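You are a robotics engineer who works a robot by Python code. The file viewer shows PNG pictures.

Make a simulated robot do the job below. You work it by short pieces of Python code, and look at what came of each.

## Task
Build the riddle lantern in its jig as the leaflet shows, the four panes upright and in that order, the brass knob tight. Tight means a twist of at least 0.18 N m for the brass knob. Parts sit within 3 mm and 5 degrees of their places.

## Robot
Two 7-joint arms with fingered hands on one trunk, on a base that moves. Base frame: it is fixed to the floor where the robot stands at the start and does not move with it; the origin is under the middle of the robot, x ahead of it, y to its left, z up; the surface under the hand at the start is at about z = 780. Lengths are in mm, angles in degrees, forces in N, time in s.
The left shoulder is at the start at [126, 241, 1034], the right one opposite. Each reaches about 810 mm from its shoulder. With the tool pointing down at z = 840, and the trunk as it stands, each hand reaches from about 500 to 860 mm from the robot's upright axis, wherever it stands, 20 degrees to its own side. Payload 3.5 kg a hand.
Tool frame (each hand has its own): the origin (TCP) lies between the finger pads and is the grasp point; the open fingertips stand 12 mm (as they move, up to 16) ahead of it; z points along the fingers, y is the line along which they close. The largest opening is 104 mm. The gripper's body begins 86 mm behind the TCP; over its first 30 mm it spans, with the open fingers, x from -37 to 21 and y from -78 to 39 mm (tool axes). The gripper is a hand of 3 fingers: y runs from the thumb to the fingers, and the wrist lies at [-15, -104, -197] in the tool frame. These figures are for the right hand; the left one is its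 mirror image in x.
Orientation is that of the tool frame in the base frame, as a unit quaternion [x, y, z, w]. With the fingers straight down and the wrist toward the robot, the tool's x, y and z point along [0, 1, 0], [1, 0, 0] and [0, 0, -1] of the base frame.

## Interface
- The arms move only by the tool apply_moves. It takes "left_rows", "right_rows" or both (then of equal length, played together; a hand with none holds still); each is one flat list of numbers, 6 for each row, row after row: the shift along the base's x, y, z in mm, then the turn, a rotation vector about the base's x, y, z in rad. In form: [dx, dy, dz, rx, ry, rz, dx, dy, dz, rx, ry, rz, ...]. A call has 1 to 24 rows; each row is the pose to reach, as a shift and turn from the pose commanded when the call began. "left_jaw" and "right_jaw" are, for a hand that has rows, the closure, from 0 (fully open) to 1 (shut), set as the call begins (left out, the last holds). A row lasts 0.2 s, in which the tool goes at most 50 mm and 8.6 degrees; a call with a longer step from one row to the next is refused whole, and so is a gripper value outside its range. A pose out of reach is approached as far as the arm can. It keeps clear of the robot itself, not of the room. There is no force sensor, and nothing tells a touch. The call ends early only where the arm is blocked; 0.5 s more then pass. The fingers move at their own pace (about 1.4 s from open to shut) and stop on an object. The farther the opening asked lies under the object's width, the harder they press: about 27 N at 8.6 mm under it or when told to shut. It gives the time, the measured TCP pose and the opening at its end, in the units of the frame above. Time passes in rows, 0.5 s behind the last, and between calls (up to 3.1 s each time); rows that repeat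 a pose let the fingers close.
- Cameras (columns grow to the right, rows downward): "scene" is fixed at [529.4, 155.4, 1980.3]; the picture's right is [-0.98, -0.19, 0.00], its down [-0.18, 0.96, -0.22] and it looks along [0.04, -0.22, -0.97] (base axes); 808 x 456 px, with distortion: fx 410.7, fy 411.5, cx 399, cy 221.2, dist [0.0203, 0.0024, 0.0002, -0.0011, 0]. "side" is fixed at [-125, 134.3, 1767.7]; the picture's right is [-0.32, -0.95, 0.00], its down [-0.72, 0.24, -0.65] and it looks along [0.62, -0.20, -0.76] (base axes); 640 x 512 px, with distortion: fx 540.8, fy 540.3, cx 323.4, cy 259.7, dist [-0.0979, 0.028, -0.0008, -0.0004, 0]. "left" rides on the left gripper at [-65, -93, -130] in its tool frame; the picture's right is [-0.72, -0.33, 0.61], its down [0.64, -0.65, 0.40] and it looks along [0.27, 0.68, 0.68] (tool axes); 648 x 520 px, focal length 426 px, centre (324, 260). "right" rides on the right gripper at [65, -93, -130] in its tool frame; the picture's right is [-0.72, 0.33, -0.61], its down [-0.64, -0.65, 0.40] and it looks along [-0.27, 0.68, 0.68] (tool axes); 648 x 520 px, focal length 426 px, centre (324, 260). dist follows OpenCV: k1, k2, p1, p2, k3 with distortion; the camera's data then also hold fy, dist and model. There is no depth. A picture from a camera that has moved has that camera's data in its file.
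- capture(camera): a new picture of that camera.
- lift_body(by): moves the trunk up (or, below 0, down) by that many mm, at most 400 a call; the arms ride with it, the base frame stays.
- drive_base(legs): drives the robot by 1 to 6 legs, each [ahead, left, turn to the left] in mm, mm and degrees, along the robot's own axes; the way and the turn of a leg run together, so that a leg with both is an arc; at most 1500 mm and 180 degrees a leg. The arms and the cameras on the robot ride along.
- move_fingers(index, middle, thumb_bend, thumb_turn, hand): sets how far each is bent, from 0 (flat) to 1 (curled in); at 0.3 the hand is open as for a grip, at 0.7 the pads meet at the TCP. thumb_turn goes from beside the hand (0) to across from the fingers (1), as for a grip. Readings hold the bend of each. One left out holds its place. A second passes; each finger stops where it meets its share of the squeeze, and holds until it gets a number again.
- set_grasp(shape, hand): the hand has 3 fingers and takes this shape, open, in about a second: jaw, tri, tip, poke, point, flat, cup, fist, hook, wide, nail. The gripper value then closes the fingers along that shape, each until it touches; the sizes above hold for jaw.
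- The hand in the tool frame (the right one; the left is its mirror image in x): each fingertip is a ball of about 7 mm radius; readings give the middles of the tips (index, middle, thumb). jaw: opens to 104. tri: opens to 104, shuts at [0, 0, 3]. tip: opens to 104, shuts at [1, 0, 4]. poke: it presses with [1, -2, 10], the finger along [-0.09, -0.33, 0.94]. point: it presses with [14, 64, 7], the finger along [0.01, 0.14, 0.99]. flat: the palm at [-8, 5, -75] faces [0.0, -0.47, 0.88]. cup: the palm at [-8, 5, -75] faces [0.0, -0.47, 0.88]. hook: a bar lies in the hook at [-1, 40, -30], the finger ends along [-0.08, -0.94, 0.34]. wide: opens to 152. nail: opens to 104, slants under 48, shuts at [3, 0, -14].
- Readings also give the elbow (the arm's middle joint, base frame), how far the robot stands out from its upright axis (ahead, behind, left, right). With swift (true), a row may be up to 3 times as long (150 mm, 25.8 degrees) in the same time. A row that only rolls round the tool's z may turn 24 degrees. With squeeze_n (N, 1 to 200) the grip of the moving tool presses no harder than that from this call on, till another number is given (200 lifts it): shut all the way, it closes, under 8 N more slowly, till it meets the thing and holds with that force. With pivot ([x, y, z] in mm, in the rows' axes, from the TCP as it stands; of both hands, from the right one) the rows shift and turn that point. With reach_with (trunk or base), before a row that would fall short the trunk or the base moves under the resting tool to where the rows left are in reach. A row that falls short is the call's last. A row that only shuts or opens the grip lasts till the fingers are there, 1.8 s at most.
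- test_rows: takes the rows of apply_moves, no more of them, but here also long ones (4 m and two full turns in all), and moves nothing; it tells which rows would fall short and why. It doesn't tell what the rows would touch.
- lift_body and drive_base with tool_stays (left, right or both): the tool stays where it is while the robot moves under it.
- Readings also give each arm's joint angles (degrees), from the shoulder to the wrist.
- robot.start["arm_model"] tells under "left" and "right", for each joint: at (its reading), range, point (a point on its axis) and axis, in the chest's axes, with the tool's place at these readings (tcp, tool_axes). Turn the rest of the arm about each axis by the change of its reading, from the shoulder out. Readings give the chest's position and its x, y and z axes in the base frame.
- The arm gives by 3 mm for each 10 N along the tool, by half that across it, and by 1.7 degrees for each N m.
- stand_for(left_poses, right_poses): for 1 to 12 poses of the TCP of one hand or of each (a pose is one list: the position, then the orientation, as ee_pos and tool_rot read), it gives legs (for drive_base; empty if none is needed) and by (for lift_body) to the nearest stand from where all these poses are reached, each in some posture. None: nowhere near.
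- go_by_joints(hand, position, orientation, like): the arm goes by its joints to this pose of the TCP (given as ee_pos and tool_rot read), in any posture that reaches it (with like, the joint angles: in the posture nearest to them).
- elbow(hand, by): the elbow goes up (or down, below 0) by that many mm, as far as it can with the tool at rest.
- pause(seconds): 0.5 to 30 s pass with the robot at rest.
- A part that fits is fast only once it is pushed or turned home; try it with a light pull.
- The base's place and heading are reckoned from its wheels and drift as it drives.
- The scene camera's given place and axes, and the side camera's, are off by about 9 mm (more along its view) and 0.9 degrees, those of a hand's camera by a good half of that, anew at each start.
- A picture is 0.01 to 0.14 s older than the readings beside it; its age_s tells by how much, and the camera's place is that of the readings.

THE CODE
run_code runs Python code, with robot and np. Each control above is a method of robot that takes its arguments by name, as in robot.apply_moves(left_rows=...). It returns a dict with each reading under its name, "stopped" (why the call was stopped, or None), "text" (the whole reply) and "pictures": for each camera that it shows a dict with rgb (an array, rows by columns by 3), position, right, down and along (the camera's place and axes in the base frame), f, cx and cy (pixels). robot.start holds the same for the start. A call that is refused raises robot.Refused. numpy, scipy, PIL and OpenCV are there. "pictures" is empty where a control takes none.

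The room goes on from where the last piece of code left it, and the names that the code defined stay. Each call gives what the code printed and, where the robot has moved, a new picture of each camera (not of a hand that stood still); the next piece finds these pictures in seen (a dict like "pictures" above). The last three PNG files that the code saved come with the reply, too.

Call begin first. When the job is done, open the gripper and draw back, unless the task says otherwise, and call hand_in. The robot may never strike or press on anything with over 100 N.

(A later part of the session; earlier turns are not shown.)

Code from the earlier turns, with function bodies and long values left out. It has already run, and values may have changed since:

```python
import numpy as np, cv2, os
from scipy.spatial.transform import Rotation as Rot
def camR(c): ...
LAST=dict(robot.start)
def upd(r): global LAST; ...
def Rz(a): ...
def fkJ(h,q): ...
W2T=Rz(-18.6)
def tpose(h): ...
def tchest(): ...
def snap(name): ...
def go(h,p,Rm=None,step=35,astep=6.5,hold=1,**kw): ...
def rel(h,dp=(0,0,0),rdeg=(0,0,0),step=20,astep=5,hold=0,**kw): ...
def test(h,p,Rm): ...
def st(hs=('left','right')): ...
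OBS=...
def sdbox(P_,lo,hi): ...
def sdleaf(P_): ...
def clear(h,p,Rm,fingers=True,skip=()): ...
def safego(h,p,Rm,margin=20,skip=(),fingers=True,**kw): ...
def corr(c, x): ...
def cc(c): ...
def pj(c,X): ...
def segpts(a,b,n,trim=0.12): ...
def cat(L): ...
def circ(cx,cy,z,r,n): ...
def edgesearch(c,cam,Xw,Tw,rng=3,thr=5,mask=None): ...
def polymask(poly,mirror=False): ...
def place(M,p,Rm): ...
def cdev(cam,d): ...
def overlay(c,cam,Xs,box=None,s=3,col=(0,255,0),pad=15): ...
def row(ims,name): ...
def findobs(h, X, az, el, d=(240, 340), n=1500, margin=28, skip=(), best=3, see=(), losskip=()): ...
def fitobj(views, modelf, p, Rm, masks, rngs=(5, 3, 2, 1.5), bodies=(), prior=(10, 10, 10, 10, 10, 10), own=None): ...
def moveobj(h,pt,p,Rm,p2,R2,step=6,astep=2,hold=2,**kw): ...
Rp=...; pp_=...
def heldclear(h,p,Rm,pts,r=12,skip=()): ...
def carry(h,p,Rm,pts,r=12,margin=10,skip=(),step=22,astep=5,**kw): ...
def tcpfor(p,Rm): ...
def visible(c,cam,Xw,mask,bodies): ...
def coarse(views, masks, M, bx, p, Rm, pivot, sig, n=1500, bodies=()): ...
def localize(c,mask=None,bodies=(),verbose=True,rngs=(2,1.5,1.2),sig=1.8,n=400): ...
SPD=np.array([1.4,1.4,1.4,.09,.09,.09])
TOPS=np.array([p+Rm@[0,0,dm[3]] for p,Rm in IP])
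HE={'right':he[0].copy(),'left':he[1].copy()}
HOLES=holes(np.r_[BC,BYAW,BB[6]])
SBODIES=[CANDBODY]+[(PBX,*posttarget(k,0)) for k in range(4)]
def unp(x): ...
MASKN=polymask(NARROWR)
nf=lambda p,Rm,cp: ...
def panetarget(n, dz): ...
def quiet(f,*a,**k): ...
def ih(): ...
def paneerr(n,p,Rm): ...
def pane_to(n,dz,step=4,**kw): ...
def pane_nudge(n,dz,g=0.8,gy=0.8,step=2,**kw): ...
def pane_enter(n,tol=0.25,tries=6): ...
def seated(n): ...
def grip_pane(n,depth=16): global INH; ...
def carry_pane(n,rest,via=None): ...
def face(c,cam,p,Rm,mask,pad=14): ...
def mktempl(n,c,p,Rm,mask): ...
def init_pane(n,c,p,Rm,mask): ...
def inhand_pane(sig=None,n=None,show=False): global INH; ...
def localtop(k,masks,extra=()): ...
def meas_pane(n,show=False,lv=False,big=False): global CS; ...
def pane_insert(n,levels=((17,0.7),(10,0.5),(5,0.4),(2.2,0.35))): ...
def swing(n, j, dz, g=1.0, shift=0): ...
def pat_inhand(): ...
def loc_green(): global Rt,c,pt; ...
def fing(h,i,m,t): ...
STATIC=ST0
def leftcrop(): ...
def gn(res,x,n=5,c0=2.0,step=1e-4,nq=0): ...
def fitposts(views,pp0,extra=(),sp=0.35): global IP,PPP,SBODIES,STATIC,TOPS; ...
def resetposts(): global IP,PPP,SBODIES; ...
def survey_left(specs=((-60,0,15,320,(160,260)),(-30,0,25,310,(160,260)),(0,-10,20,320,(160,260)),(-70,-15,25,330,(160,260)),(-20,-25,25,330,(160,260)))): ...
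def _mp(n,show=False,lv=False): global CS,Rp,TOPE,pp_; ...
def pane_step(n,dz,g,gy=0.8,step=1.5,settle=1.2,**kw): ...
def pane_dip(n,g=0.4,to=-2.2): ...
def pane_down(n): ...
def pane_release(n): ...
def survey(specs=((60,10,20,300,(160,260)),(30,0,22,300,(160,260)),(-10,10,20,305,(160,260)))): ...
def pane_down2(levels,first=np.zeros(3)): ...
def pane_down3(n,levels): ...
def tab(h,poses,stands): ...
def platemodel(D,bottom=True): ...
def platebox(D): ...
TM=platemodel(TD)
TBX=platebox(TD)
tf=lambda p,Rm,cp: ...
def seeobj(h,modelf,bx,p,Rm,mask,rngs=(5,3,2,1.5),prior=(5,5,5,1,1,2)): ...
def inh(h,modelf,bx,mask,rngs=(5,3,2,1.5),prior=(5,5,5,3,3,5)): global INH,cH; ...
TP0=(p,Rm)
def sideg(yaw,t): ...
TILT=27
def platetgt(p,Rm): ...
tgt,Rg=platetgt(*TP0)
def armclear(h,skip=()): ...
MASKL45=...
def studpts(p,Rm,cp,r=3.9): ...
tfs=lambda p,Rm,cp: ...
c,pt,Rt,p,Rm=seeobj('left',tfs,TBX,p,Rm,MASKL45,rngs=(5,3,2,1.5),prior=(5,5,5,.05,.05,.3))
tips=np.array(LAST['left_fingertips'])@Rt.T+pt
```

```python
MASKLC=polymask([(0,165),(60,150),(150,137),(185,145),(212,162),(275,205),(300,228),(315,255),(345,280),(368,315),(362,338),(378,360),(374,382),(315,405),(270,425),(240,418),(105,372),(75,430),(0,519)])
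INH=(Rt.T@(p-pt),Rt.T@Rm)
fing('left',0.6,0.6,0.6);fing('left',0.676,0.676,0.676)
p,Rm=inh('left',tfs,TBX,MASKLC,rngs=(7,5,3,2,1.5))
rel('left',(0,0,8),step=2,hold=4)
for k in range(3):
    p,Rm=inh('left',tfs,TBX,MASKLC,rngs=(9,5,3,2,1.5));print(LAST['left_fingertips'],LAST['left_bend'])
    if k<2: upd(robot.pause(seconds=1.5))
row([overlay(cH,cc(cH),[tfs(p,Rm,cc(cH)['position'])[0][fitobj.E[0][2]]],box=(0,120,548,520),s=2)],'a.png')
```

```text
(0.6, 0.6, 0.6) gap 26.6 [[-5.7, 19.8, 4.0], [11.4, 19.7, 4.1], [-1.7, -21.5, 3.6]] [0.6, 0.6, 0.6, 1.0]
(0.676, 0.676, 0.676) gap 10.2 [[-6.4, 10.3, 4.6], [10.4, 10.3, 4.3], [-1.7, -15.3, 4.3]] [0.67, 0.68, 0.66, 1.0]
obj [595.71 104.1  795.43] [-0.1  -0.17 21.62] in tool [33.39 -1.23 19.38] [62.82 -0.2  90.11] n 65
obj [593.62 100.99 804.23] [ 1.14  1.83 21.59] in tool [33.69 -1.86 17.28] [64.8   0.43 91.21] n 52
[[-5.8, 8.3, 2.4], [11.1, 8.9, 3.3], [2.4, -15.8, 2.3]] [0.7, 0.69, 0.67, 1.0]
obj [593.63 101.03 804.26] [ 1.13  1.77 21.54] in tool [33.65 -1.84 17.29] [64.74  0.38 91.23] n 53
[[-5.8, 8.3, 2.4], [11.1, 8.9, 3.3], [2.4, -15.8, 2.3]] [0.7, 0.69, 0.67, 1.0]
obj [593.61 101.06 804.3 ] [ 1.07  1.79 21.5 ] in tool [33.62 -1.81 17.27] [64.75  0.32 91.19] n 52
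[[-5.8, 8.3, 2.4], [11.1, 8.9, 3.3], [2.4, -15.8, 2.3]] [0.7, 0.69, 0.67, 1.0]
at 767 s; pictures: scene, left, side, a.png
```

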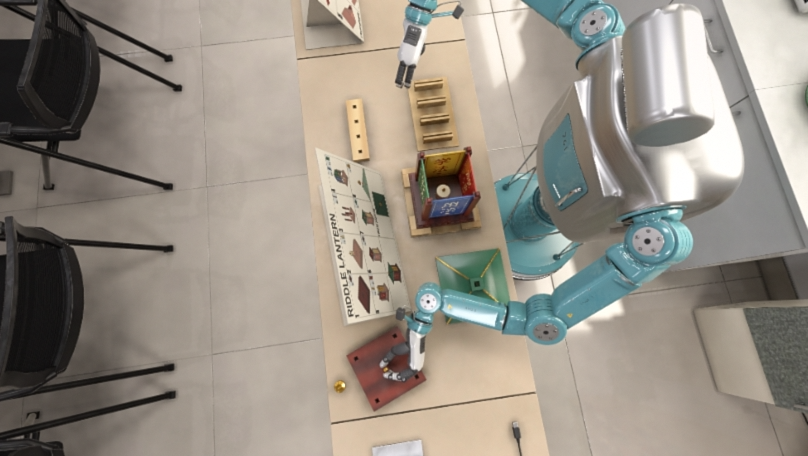

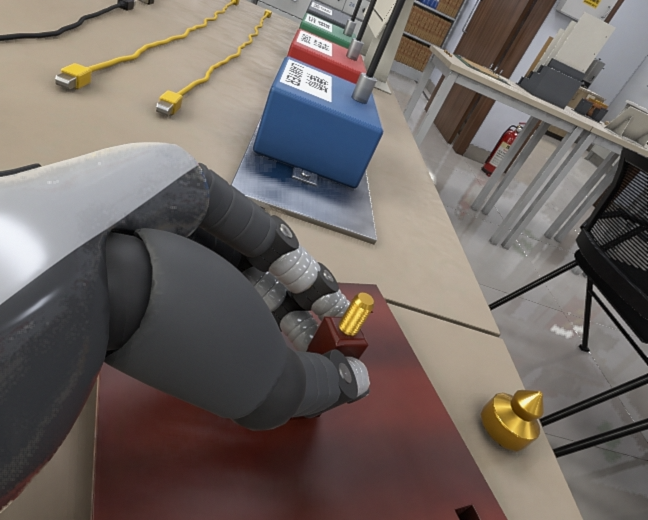

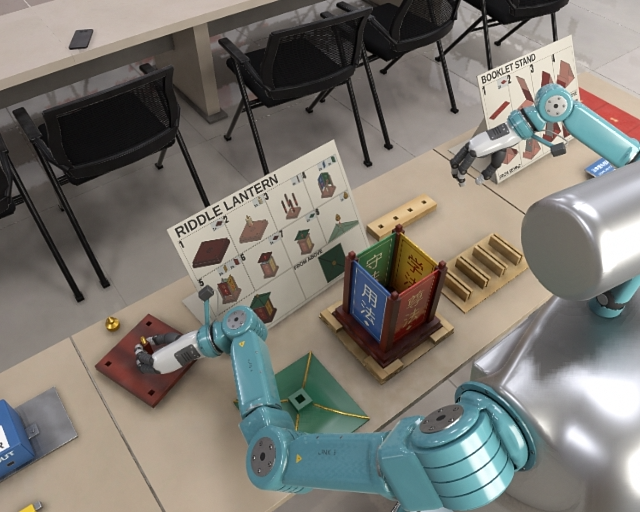

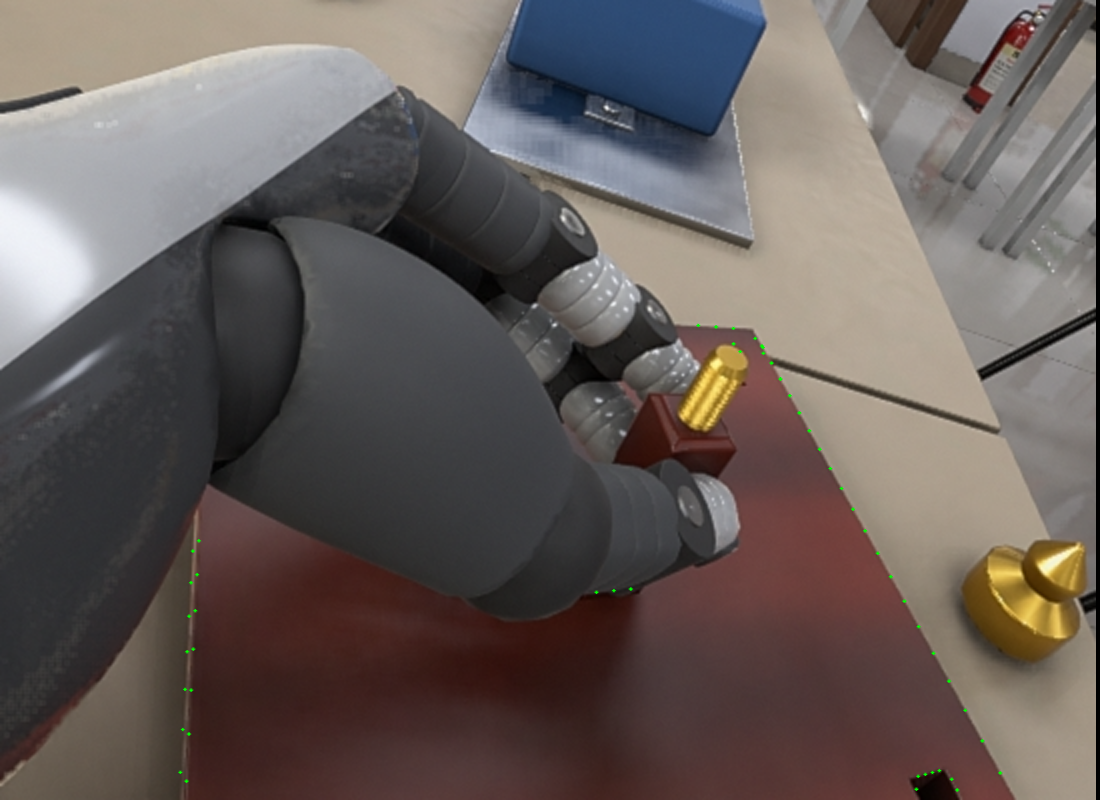

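```python
MASKLC=MASKLC&~polymask([(306,349),(326,314),(340,317),(355,288),(378,292),(372,345),(362,358),(335,349)])
def platepts():
    g=np.linspace(-80,80,7);P_=np.array([[a,b,z] for a in g for b in g for z in (0,-14) if abs(a)==80 or abs(b)==80]);return P_@INH[1].T+INH[0]
PLPTS=platepts();OBS.pop('top')
p_,R_=tpose('left')
rel('left',(-8,24,35),step=6);print(heldclear('left',*tpose('left'),PLPTS,r=2),clear('left',*tpose('left'),fingers=False))
p_,R_=tpose('left')
ok=carry('left',[p_[0],p_[1],1010],R_,PLPTS,r=2,step=15,hold=2);print(ok)
p,Rm=inh('left',tfs,TBX,MASKLC)
if ok: upd(robot.lift_body(by=130));st();p,Rm=inh('left',tfs,TBX,MASKLC);print(tchest()[0])
row([overlay(cH,cc(cH),[tfs(p,Rm,cc(cH)['position'])[0][fitobj.E[0][2]]],box=(0,220,548,520),s=2)],'a.png')
```

```text
(np.float64(23.2), 'signs') (np.float64(52.5), 'leaf')
True
obj [584.68 125.94 971.18] [ 0.74  1.7  21.15] in tool [34.41 -1.51 17.34] [64.54 -0.22 91.1 ] n 58
left T [ 585.99  128.5  1137.7 ] rpy [-62.7    0.12 111.59] gap 10.7 q [47.0, 9.8, -0.4, 78.8, -46.4, -78.2, 121.4] elb [ 203.09  -52.41 1092.8 ]
right T [ 440.11 -619.75 1140.7 ] rpy [-0.17 -9.94 60.12] gap 26.9 q [53.4, 52.5, -24.5, 95.2, 92.8, -81.4, -32.2] elb [ 148.21 -815.25 1183.6 ]
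obj [ 586.12  127.32 1100.  ] [ 1.19  0.93 21.  ] in tool [34.37 -1.5  17.68] [63.73  0.03 91.35] n 59
[ -37.48 -342.75 1291.7 ]
at 773 s; pictures: scene, right, left, side, a.png
```

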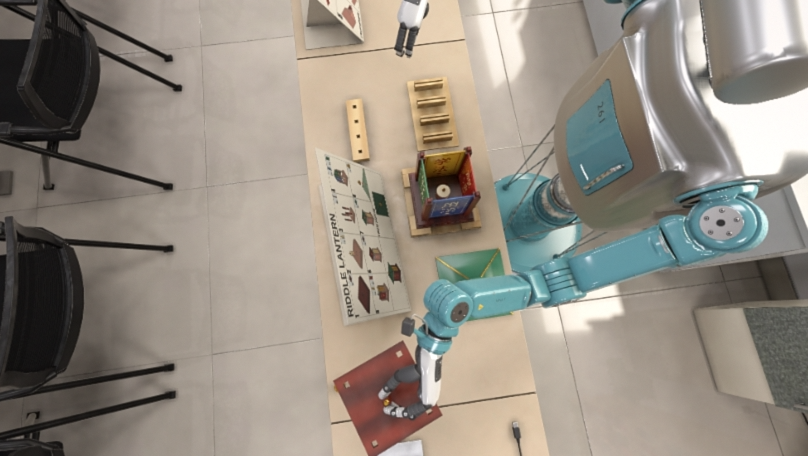

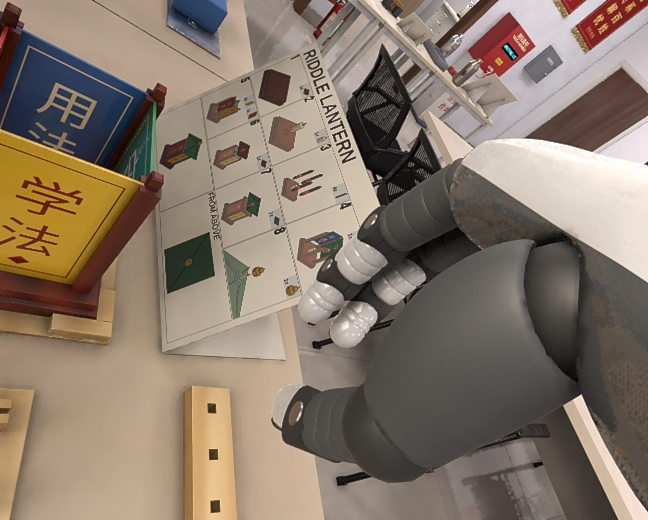

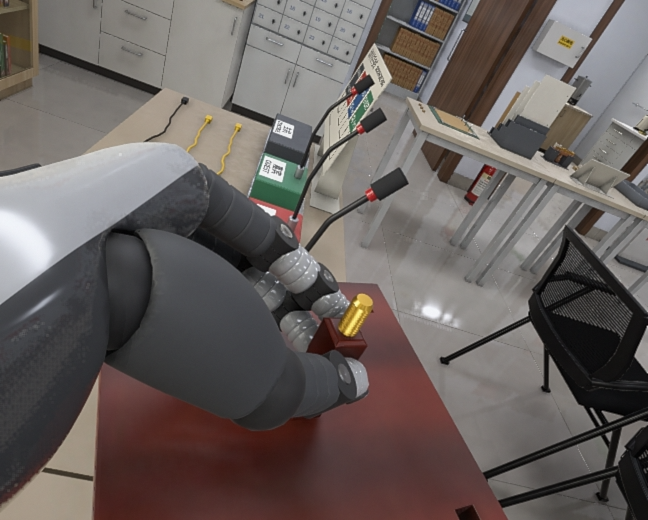

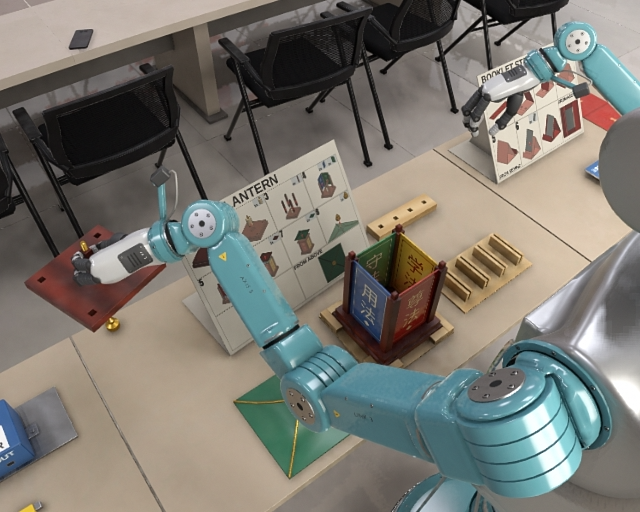

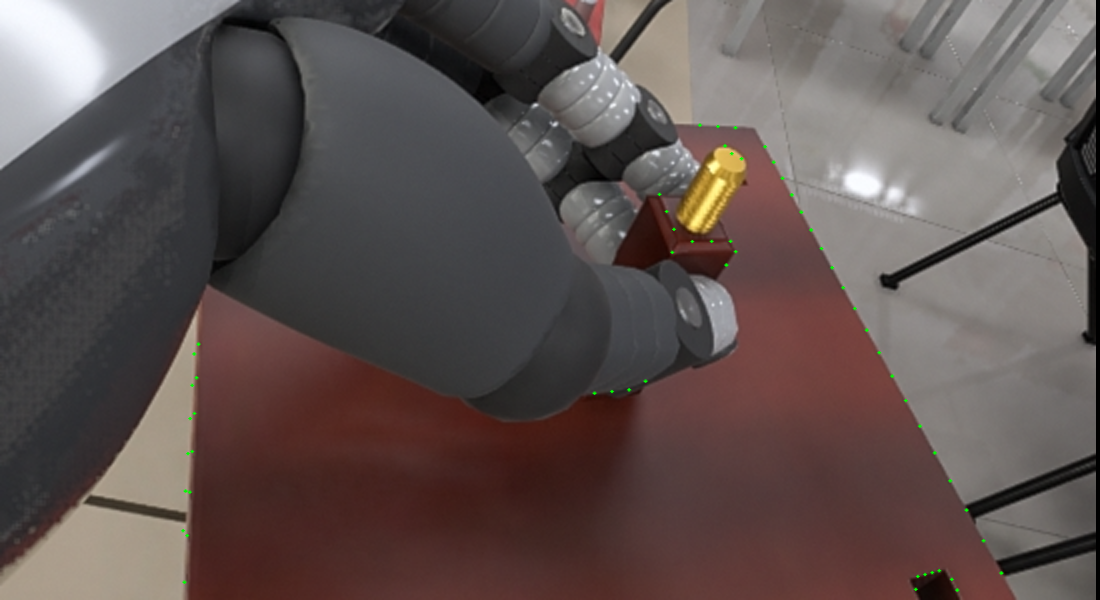

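```python
for w,yaw in (((600,20,1160),0),((590,-110,1160),-28),((560,-220,1155),-52),((480,-320,1135),-76)):
    if not carry('left',w,sideg(yaw,TILT),PLPTS,r=2,margin=20,step=18,astep=3.5): break
    print(np.round(LAST['left_joint angles']),W2T@np.array(LAST['left_elbow']),armclear('left'))
p,Rm=inh('left',tfs,TBX,MASKLC);print(LAST['left_fingertips'])
```

```text
residual left [ 1.14  2.5  -2.  ] [-0.13  0.08 -0.12]
[ 44.  12. -10.  93. -29. -79. 112.] [ 188.22  -43.61 1083.8 ] (203, 'roof')
[ 39.  13. -15. 104.  -8. -72. 100.] [ 172.7   -43.03 1065.7 ] (191, 'roof')
[ 38.  14. -20. 107.  12. -66.  88.] [ 169.33  -37.04 1062.5 ] (187, 'lantern')
[ 34.  16. -27. 113.  29. -62.  78.] [ 148.82  -31.83 1047.7 ] (166, 'lantern')
obj [ 476.83 -320.62 1097.04] [  0.28   2.06 -76.95] in tool [34.34 -1.25 17.97] [64.88 -0.87 90.62] n 54
[[-5.8, 8.3, 2.4], [11.1, 8.9, 3.3], [3.7, -16.0, 3.2]]
at 781 s; pictures: scene, left, side
```

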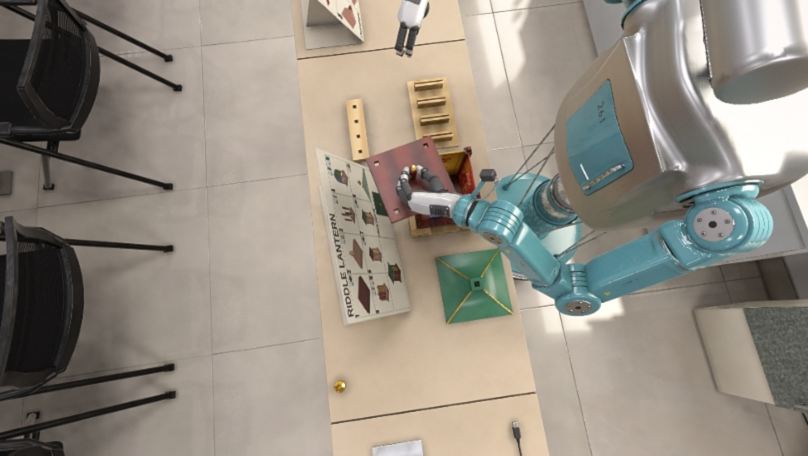

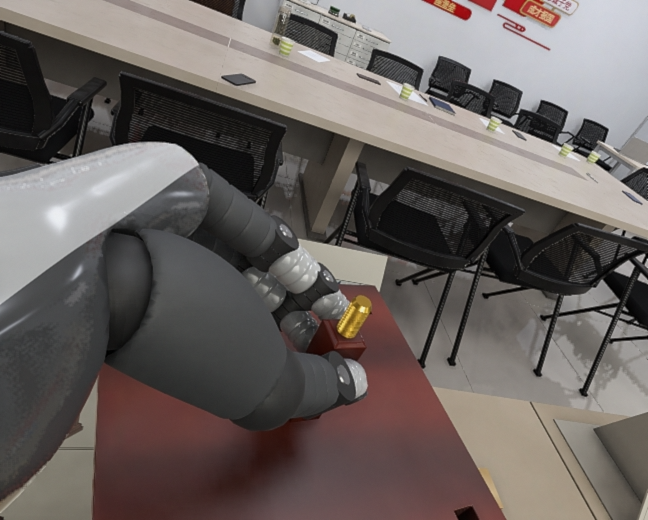

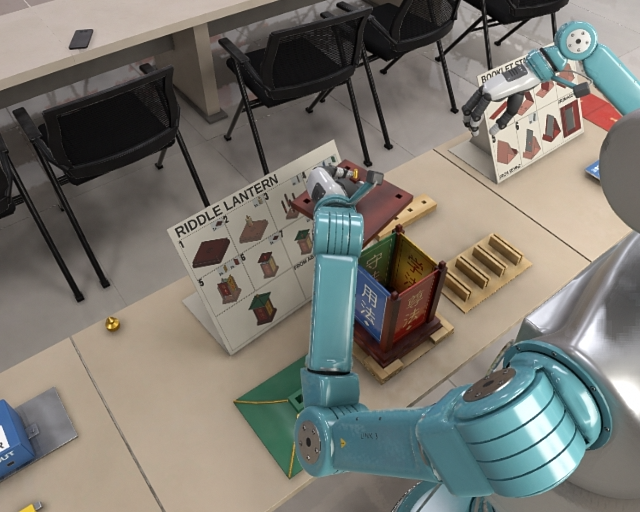

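```python
def platetarget(dz):
    m=TOPS.mean(0);d=(TOPS[1]-TOPS[0])+(TOPS[2]-TOPS[3]);e=(TOPS[0]-TOPS[3])+(TOPS[1]-TOPS[2])
    yaw=np.degrees(np.arctan2(d[1],d[0])+np.arctan2(-e[0],e[1]))/2
    return m+[0,0,14+dz],Rz(yaw-90)
PLPTS=platepts();pT,RT=tcpfor(*platetarget(55));print(pT,platetarget(0),test('left',pT-[0,0,55],RT)[:60])
ok=carry('left',pT,RT,PLPTS,r=2,margin=20,step=14,astep=3,hold=3);print(ok,armclear('left'));st()
p,Rm=inh('left',tfs,TBX,MASKLC)
OBS['tmpP']=((290,-435,985),(458,-267,1075))
X=np.array([355,-370,975.]);m=platetarget(0)[0]
see=[m+[a*80,b*80,z] for a,b in ((-1,-1),(1,-1),(-1,1)) for z in (40,-14)]+[HOLES[3]+[0,0,30]]
o=findobs('right',X,(-150,-100),(15,35),d=(250,340),n=6000,margin=28,best=5,see=see,losskip=('tmpP','lantern','ip3','ip2','in_yellow','in_red'))
```

```text
[ 375.16 -349.42 1098.29] (array([ 373.82, -351.16, 1004.57]), array([[ 0.01,  1.  ,  0.  ],
       [-1.  ,  0.01, -0.  ],
       [-0.  ,  0.  ,  1.  ]])) every row is in reach
left fingertips at the last pose, as n
True (148, 'lantern')
left T [ 375.18 -348.68 1097.7 ] rpy [-65.03   0.47   1.68] gap 10.9 q [21.7, 21.9, -30.1, 125.3, 36.8, -55.5, 72.5] elb [  86.89   -2.97 1027.2 ]
right T [ 439.07 -620.03 1142.2 ] rpy [ -0.28 -10.06  60.13] gap 26.9 q [53.4, 52.5, -24.5, 95.2, 92.8, -81.3, -32.2] elb [ 143.72 -816.06 1183.7 ]
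obj [ 373.12 -350.22 1060.72] [  0.62   0.08 -88.67] in tool [34.89 -1.92 17.18] [65.12  0.11 90.99] n 51
obs [ 331.48 -517.27  947.99] cam [ 235.87 -617.56 1050.82] cl 39.7 marg 41 rpy [ 42.19 -18.67  29.95] (np.float64(39.7), 'tmpP') every row is in reach right fingertips at the last pose, as now bent (base frame): [[487.0, -365.0, 
obs [ 331.61 -537.4   944.6 ] cam [ 257.76 -642.18 1060.11] cl 55.6 marg 48 rpy [ 42.11 -13.01  37.14] (np.float64(55.3), 'tmpP') every row is in reach right fingertips at the last pose, as now bent (base frame): [[491.0, -383.0, 
obs [ 350.96 -532.97  945.49] cam [ 296.28 -641.51 1067.97] cl 51.5 marg 47 rpy [46.38 -7.99 39.34] (np.float64(50.4), 'tmpP') every row is in reach right fingertips at the last pose, as now bent (base frame): [[507.0, -372.0, 
obs [ 338.42 -534.26  976.7 ] cam [ 219.22 -617.53 1069.61] cl 51.1 marg 31 rpy [ 27.81 -24.8   33.69] (np.float64(51.1), 'tmpP') every row is in reach right fingertips at the last pose, as now bent (base frame): [[497.0, -379.0, 
obs [ 379.02 -521.11  960.46] cam [ 292.44 -632.64 1059.66] cl 30.4 marg 52 rpy [ 36.13 -21.53  42.33] (np.float64(30.4), 'tmpP') every row is in reach right fingertips at the last pose, as now bent (base frame): [[529.0, -353.0, 
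114 candidates
at 784 s; pictures: scene, left, side
```

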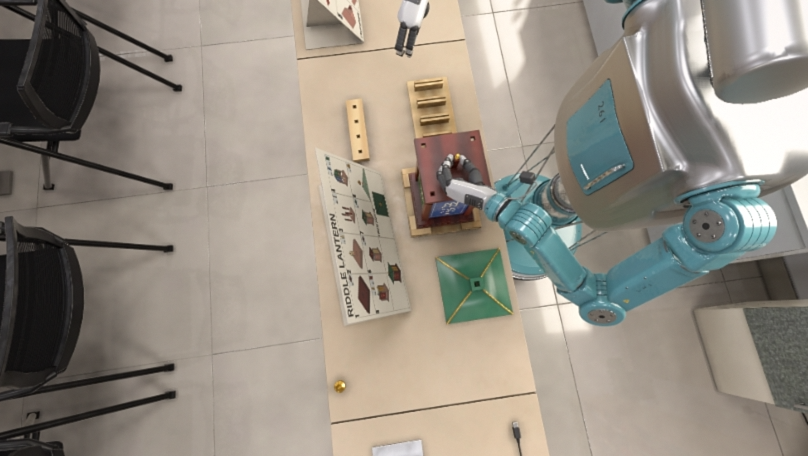

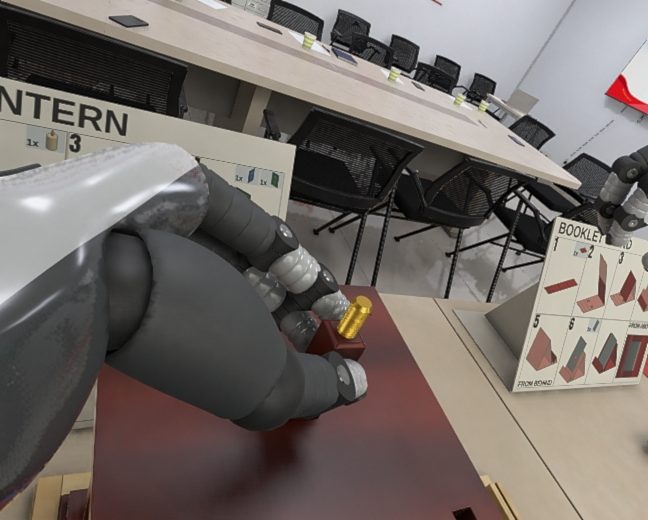

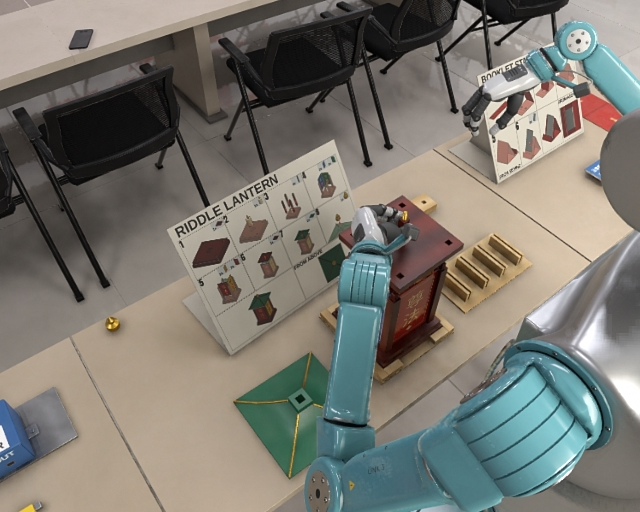

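```python
OBS_R2=o[0]
ok=safego('right',*OBS_R2,margin=25,hold=3);print(ok,armclear('right'))
def measure1(h,oh,modelf,bx,mask,hmask,target,sig=(.8,.8,.8,.4,.4,.6),n=900,rngs=(3,2,1.5,1.2),show=True,box=None,s=2,useh=True,lv=False):
    # part held by hand h, seen (with the lantern) from the camera of hand oh
    global pp_,Rp,pt,Rt,co,INH
    if useh: p,Rm=quiet(inh,h,modelf,bx,hmask)
    pt,Rt=tpose(h);p,Rm=pt+Rt@INH[0],Rt@INH[1]
    p=p+measure1.off[0];Rm=measure1.off[1]@Rm;p00,R00=pt+Rt@INH[0],Rt@INH[1]
    co=snap(oh);g=lambda p,Rm,k:(bx+np.array([[-k]*3,[k]*3]),p,Rm)
    localize(co,mask,bodies=[g(p,Rm,3)],verbose=lv);cam0=cc(co)
    pa,Ra=quiet(coarse,[co],[mask],modelf(np.zeros(3),np.eye(3),(cam0['position']-p)@Rm),bx,p,Rm,p,sig,n=n)
    nom=corr(co,HE[oh]);d0=np.r_[camR(nom)@(cam0['position']-nom['position']),np.degrees(Rot.from_matrix(camR(cam0)@camR(nom).T).as_rotvec())]
    XS,TS=cat(list(STATIC.values()));x=np.zeros(12);po=lambda x:(pa+x[:3],Rot.from_rotvec(np.radians(x[3:6])).as_matrix()@Ra)
    for rng in rngs:
        cam=cdev(cam0,x[6:]);Xw,Tw=modelf(*po(x),cam['position'])
        q,n_,ok=edgesearch(co,cam,Xw,Tw,rng=rng,mask=mask,thr=3.5);ok&=visible(co,cam,Xw,mask,[(bx,*po(x))]+measure1.bodies())
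        q2,n2,ok2=edgesearch(co,cam,XS,TS,rng=1.3,mask=mask);ok2&=visible(co,cam,XS,mask,SBODIES+[g(*po(x),1.)])
        def res(x):
            cam=cdev(cam0,x[6:]);Xw=modelf(*po(x),cam0['position'])[0]
            return np.r_[((pj(cam,Xw[ok])-q[ok])*n_[ok]).sum(1)/0.4,((pj(cam,XS[ok2])-q2[ok2])*n2[ok2]).sum(1)/0.4,1.5*(x[6:]+d0)/SPD,x[:6]/5]
        x,sd_,r0=gn(res,x,3,c0=1.5)
    pp_,Rp=po(x);co['fit']=cdev(cam0,x[6:]);measure1.off=(pp_-p00,Rp@R00.T)
    tp,tR=target;E=np.r_[pp_-tp,np.degrees(Rot.from_matrix(Rp@tR.T).as_rotvec())];measure1.E=E
    print('%.0f'%LAST['clock'],'err',E[:3],E[3:],'n',ok.sum(),ok2.sum(),'inl %.2f'%(np.abs(r0)<1.5).mean(),'sd',sd_[:3],'off',measure1.off[0])
    if show: row([overlay(co,cc(co),[modelf(pp_,Rp,cam0['position'])[0][ok],XS[ok2]],box=box,s=s)],'a.png')
    return E
measure1.off=(np.zeros(3),np.eye(3))
def handbody(h):
    p,Rm=tpose(h);return [(np.array([[[-16,-27,-22],[21,22,11]],[[-24,-50,-130],[28,45,-20]]],float)*([1,1,1] if h=='left' else [1,1,1]),p,Rm)]
measure1.bodies=lambda:handbody('left')
E=measure1('left','right',tfs,TBX,MASKN,MASKLC,platetarget(0),sig=(1.5,1.5,1.5,.7,.7,1),n=2000,lv=True,s=2.2)
```

```text
True (174, 'panerack')
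 loc right n 293 of 326 inl 240 dev [ 0.85 -0.47  1.08] [-0.02  0.07  0.01]
786 err [-1.3  -0.32 52.13] [-1.96 -1.16  1.23] n 122 298 inl 0.84 sd [0.18 0.25 0.05] off [-0.46 -1.78 -1.88]
at 786 s; pictures: scene, right, side, a.png
```

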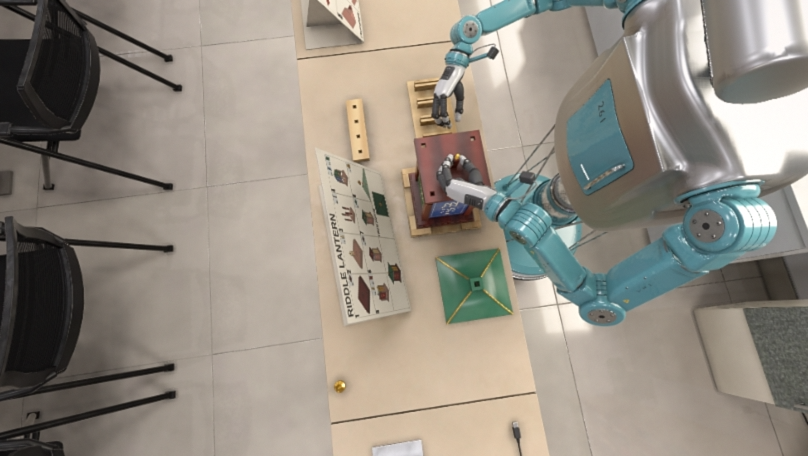

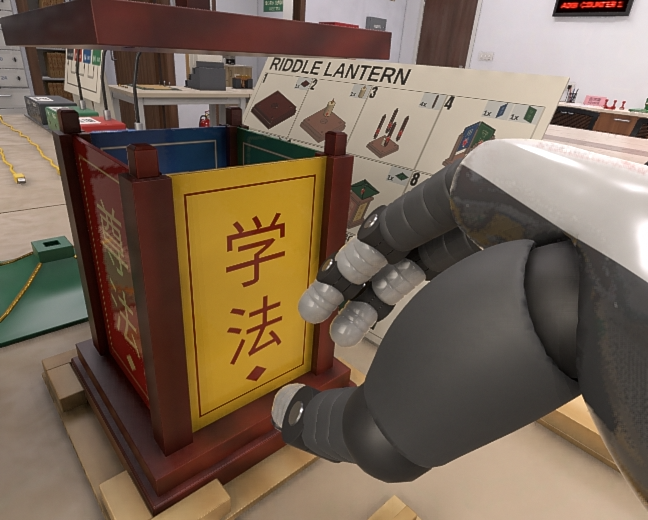

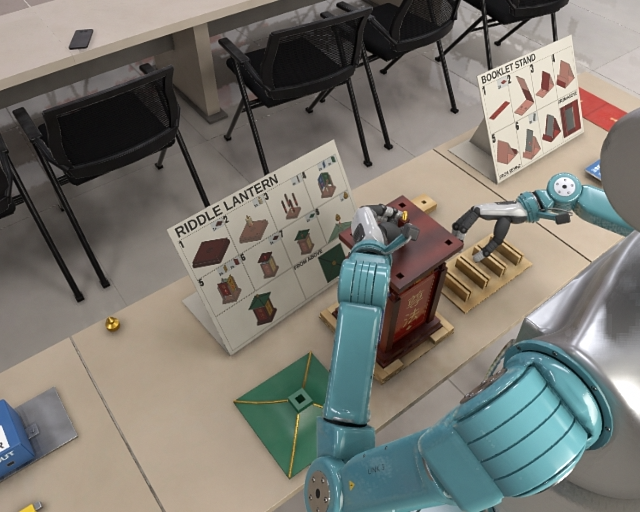

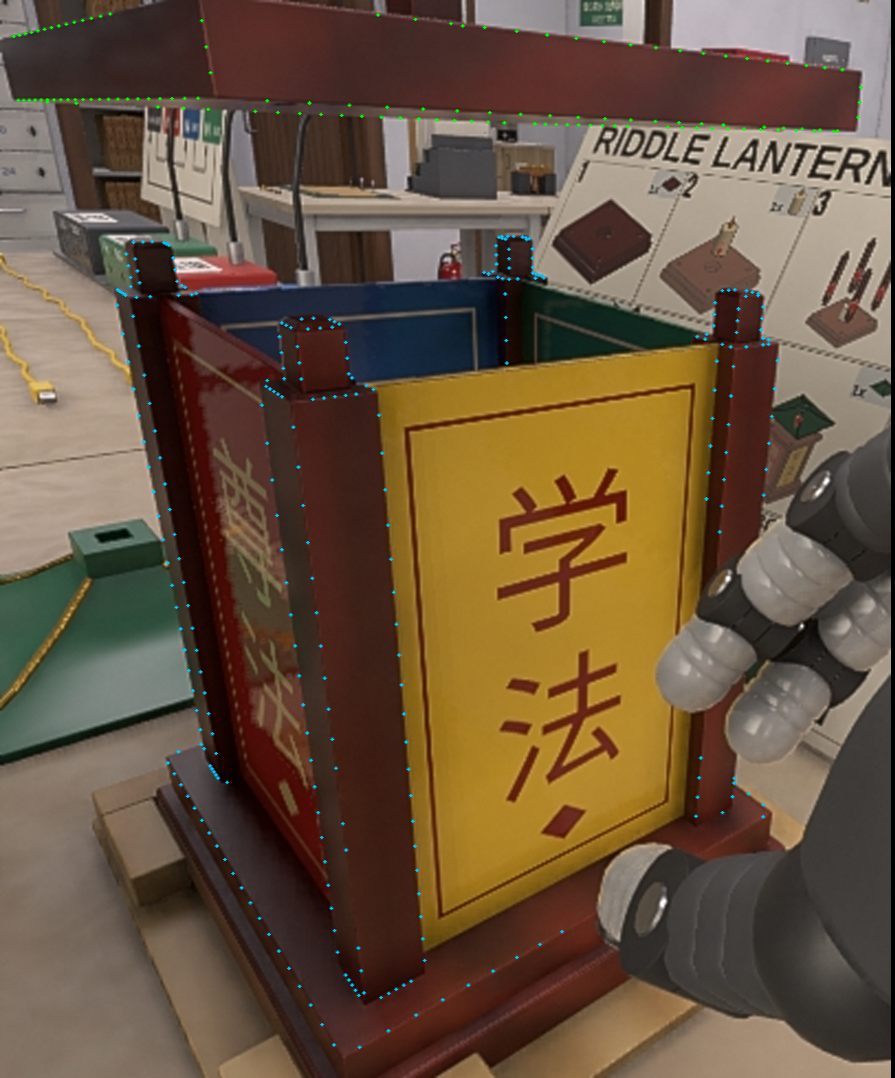

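```python
def plate_to(dz,g=1.0,gr=1.0,step=3,hold=4,**kw):
    tp,tR=platetarget(0);E=measure1.E.copy()
    r=-gr*E[3:];r[np.abs(r)<0.12]=0
    if np.abs(r).max()<0.2: r*=0
    moveobj('left',tpose('left')[0],pp_,np.eye(3),pp_+[-g*E[0],-g*E[1],dz-E[2]],Rot.from_rotvec(np.radians(r)).as_matrix(),step=step,astep=0.7,hold=hold)
    return measure1('left','right',tfs,TBX,MASKN,MASKLC,(tp,tR),**kw)
p_,R_=tpose('right');print(safego('right',p_+[0,-12,55],R_,margin=20,fingers=False,hold=1),clear('right',*tpose('right'),fingers=False))
E=plate_to(32,sig=(1.2,1.2,1.2,.6,.6,.8),n=1800,box=(0,0,440,330),s=3,useh=False)
```

```text
True (np.float64(110.7), 'tmpP')
789 err [ 0.38  0.43 31.52] [-0.43 -0.26 -0.34] n 237 240 inl 0.89 sd [0.08 0.19 0.09] off [-1.34 -1.6  -2.6 ]
at 789 s; pictures: scene, right, left, side, a.png
```

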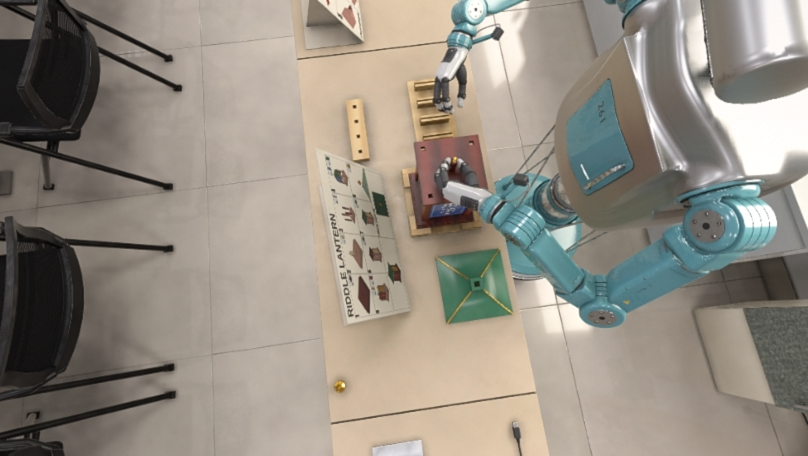

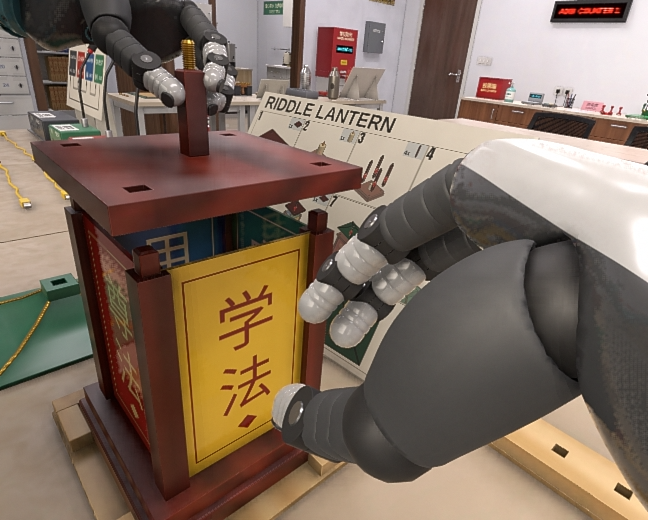

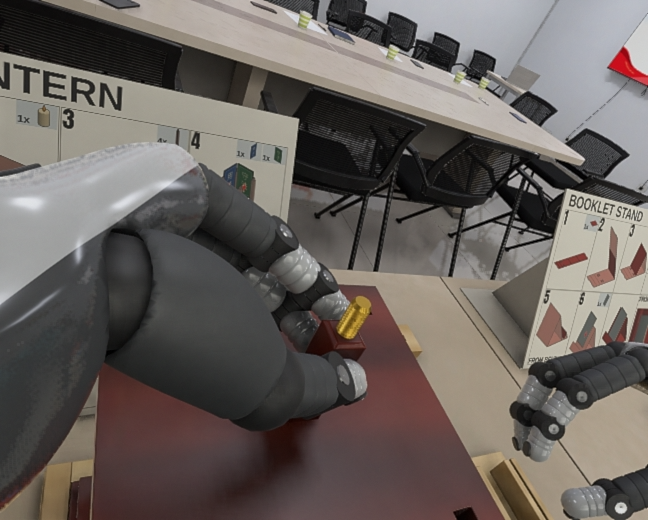

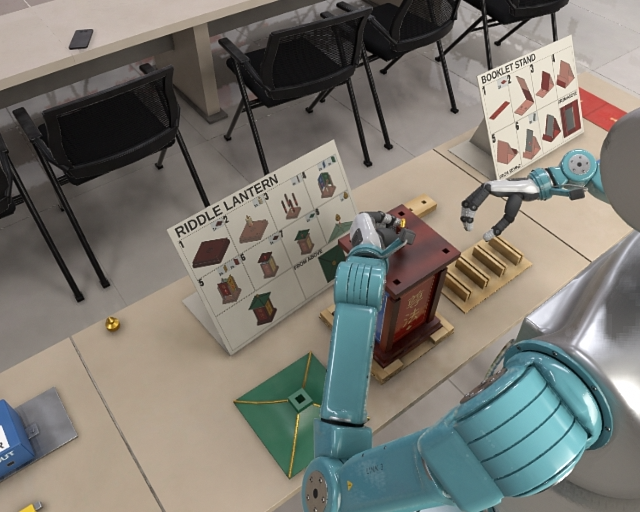

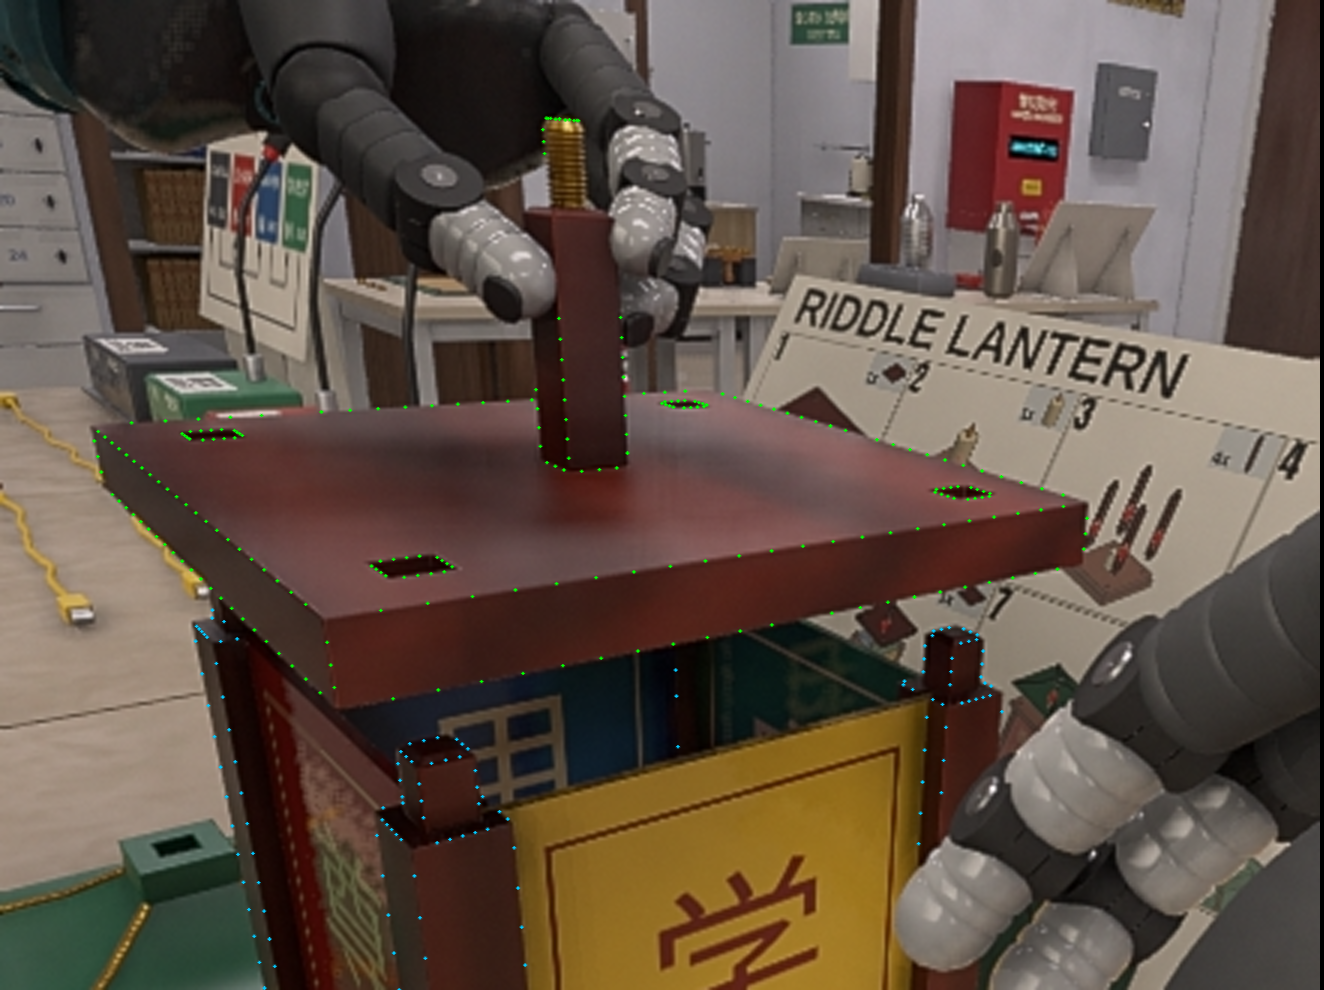

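```python
KW=dict(box=(0,0,440,330),s=3,useh=False)
E=plate_to(21,g=0.8,gr=0.8,**KW)
OBS_R3=tpose('right')
m=platetarget(0)[0];see=[m+[a*80,b*80,z] for a,b in ((-1,-1),(1,-1),(1,1)) for z in (30,-14)]+[HOLES[2]+[0,0,80]]
o=findobs('right',[390,-370,990],(-80,-50),(18,38),d=(250,340),n=6000,margin=28,best=4,see=see,losskip=('tmpP','lantern','ip3','ip2','in_yellow','in_red'))
```

```text
791 err [ 0.47 -0.26 20.88] [-0.05  0.13  0.13] n 236 209 inl 0.88 sd [0.09 0.19 0.11] off [-0.01 -0.04 -2.47]
obs [ 443.65 -493.29 1092.82] cam [ 446.37 -664.9  1110.56] cl 31.2 marg 12 rpy [-35.34 -27.51 139.24] (np.float64(13.3), 'tmpP') every row is in reach right fingertips at the last pose, as now bent (base frame): [[559.0, -320.0, 
182 candidates
at 791 s; pictures: scene, left, side, a.png
```

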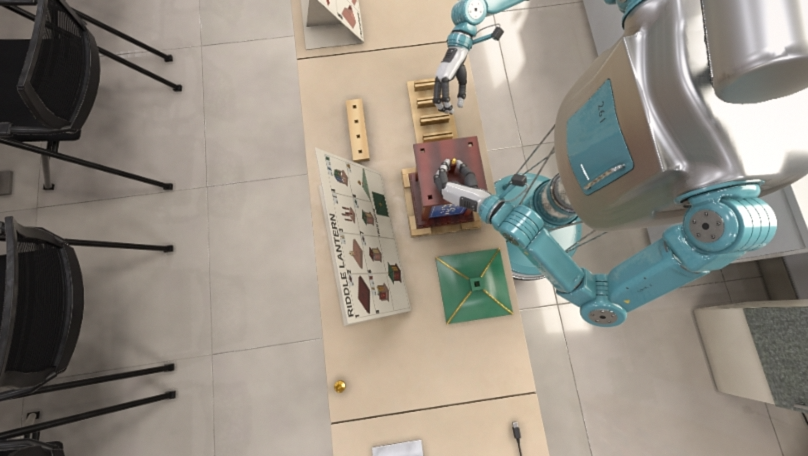

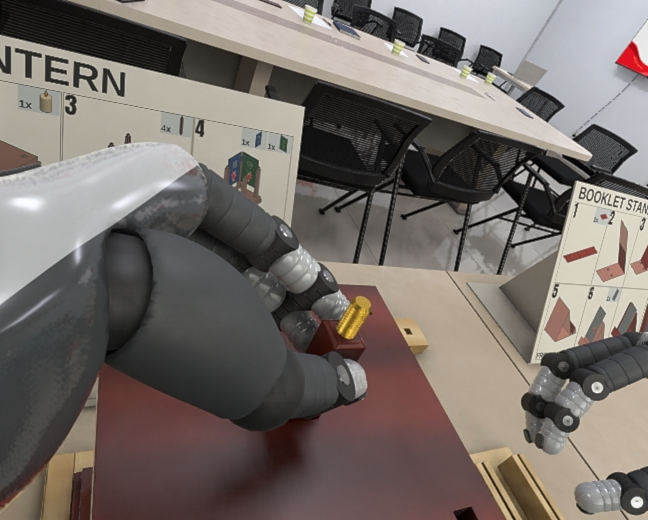

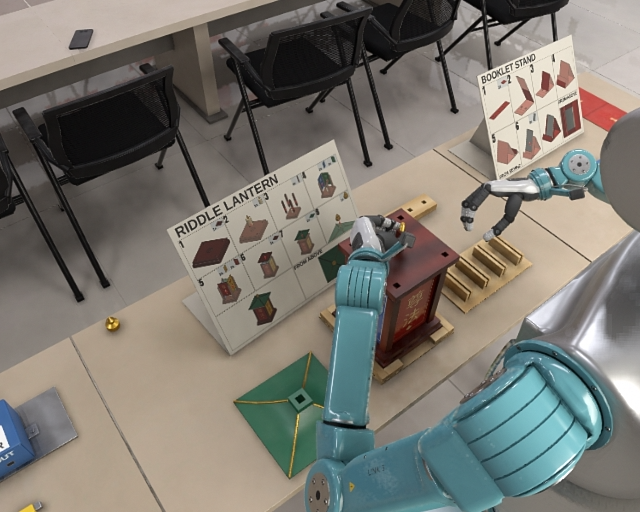

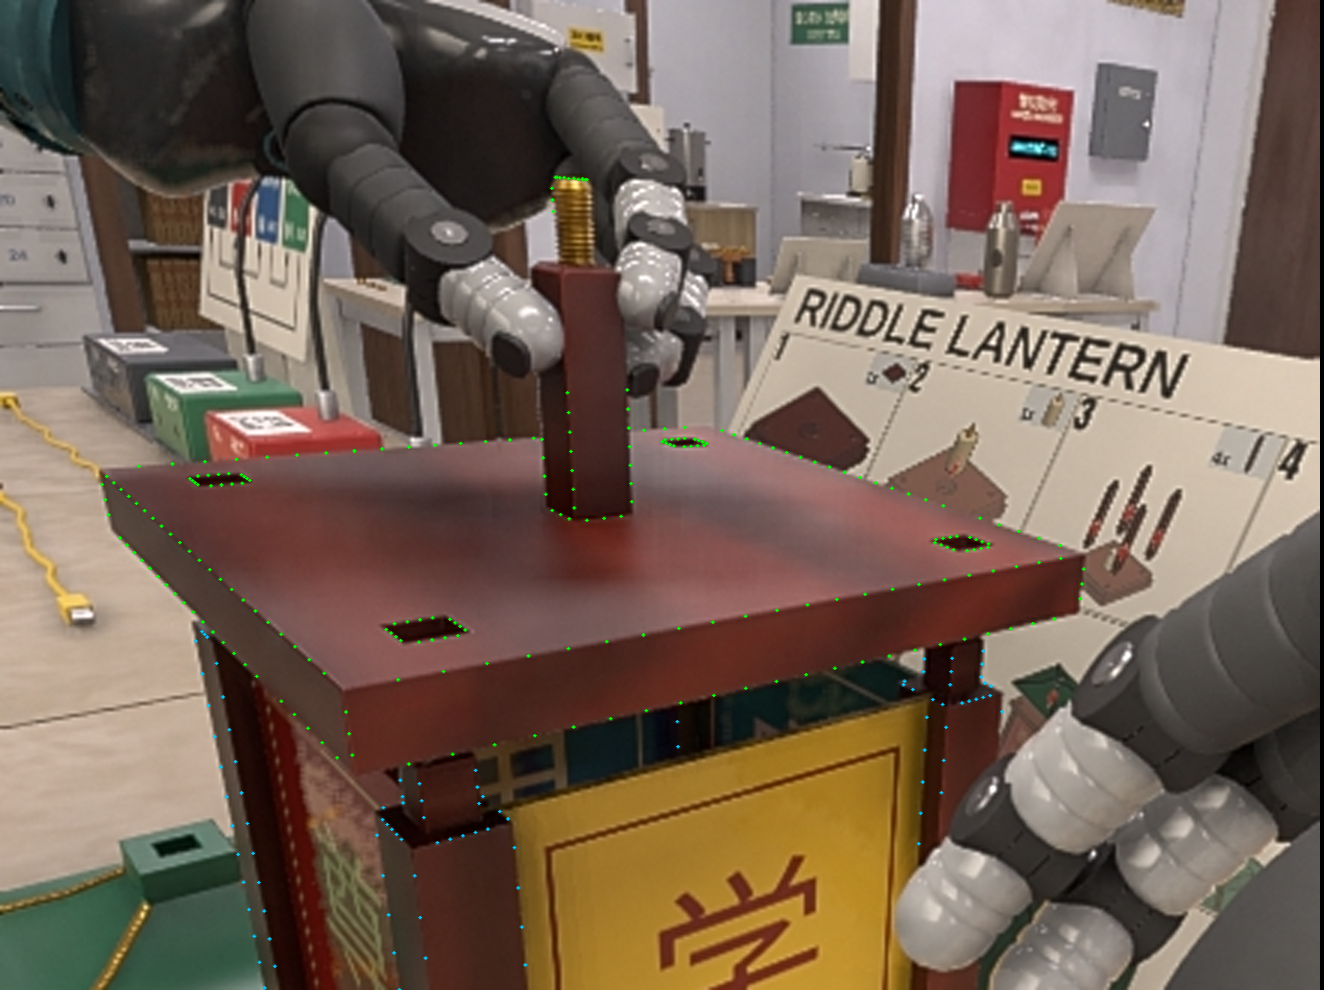

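```python
see=[m+[a*80,b*80,z] for a,b in ((-1,-1),(1,-1)) for z in (20,)]+[HOLES[2]+[0,0,20],HOLES[3]+[0,0,20],m+[-60,60,20]]
o=findobs('right',[374,-400,980],(-125,-80),(45,60),d=(230,320),n=6000,margin=30,best=3,see=see,losskip=('tmpP','lantern','ip3','ip2','in_yellow','in_red'))
for p,Rm in o:
    if safego('right',p,Rm,margin=28,hold=3):
        E=measure1('left','right',tfs,TBX,MASKN,MASKLC,platetarget(0),useh=False,s=2);break
```

```text
obs [ 382.47 -530.46 1005.64] cam [ 366.88 -583.29 1169.16] cl 35.9 marg 31 rpy [35.97 16.06 48.01] (np.float64(35.9), 'tmpP') every row is in reach right fingertips at the last pose, as now bent (base frame): [[534.0, -359.0, 
obs [ 349.91 -526.26 1024.32] cam [ 287.84 -571.27 1178.9 ] cl 42.4 marg 32 rpy [28.34  6.29 32.58] (np.float64(42.4), 'tmpP') every row is in reach right fingertips at the last pose, as now bent (base frame): [[507.0, -366.0, 
obs [ 351.45 -510.72 1022.37] cam [ 309.58 -571.43 1178.37] cl 30.1 marg 37 rpy [39.73 10.41 28.75] (np.float64(30.1), 'tmpP') every row is in reach right fingertips at the last pose, as now bent (base frame): [[505.0, -352.0, 
154 candidates
793 err [ 0.22 -1.29 21.66] [ 0.05  0.08 -0.02] n 124 114 inl 0.92 sd [0.07 0.13 0.15] off [-0.26 -1.07 -1.79]
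at 793 s; pictures: scene, right, side, a.png
```

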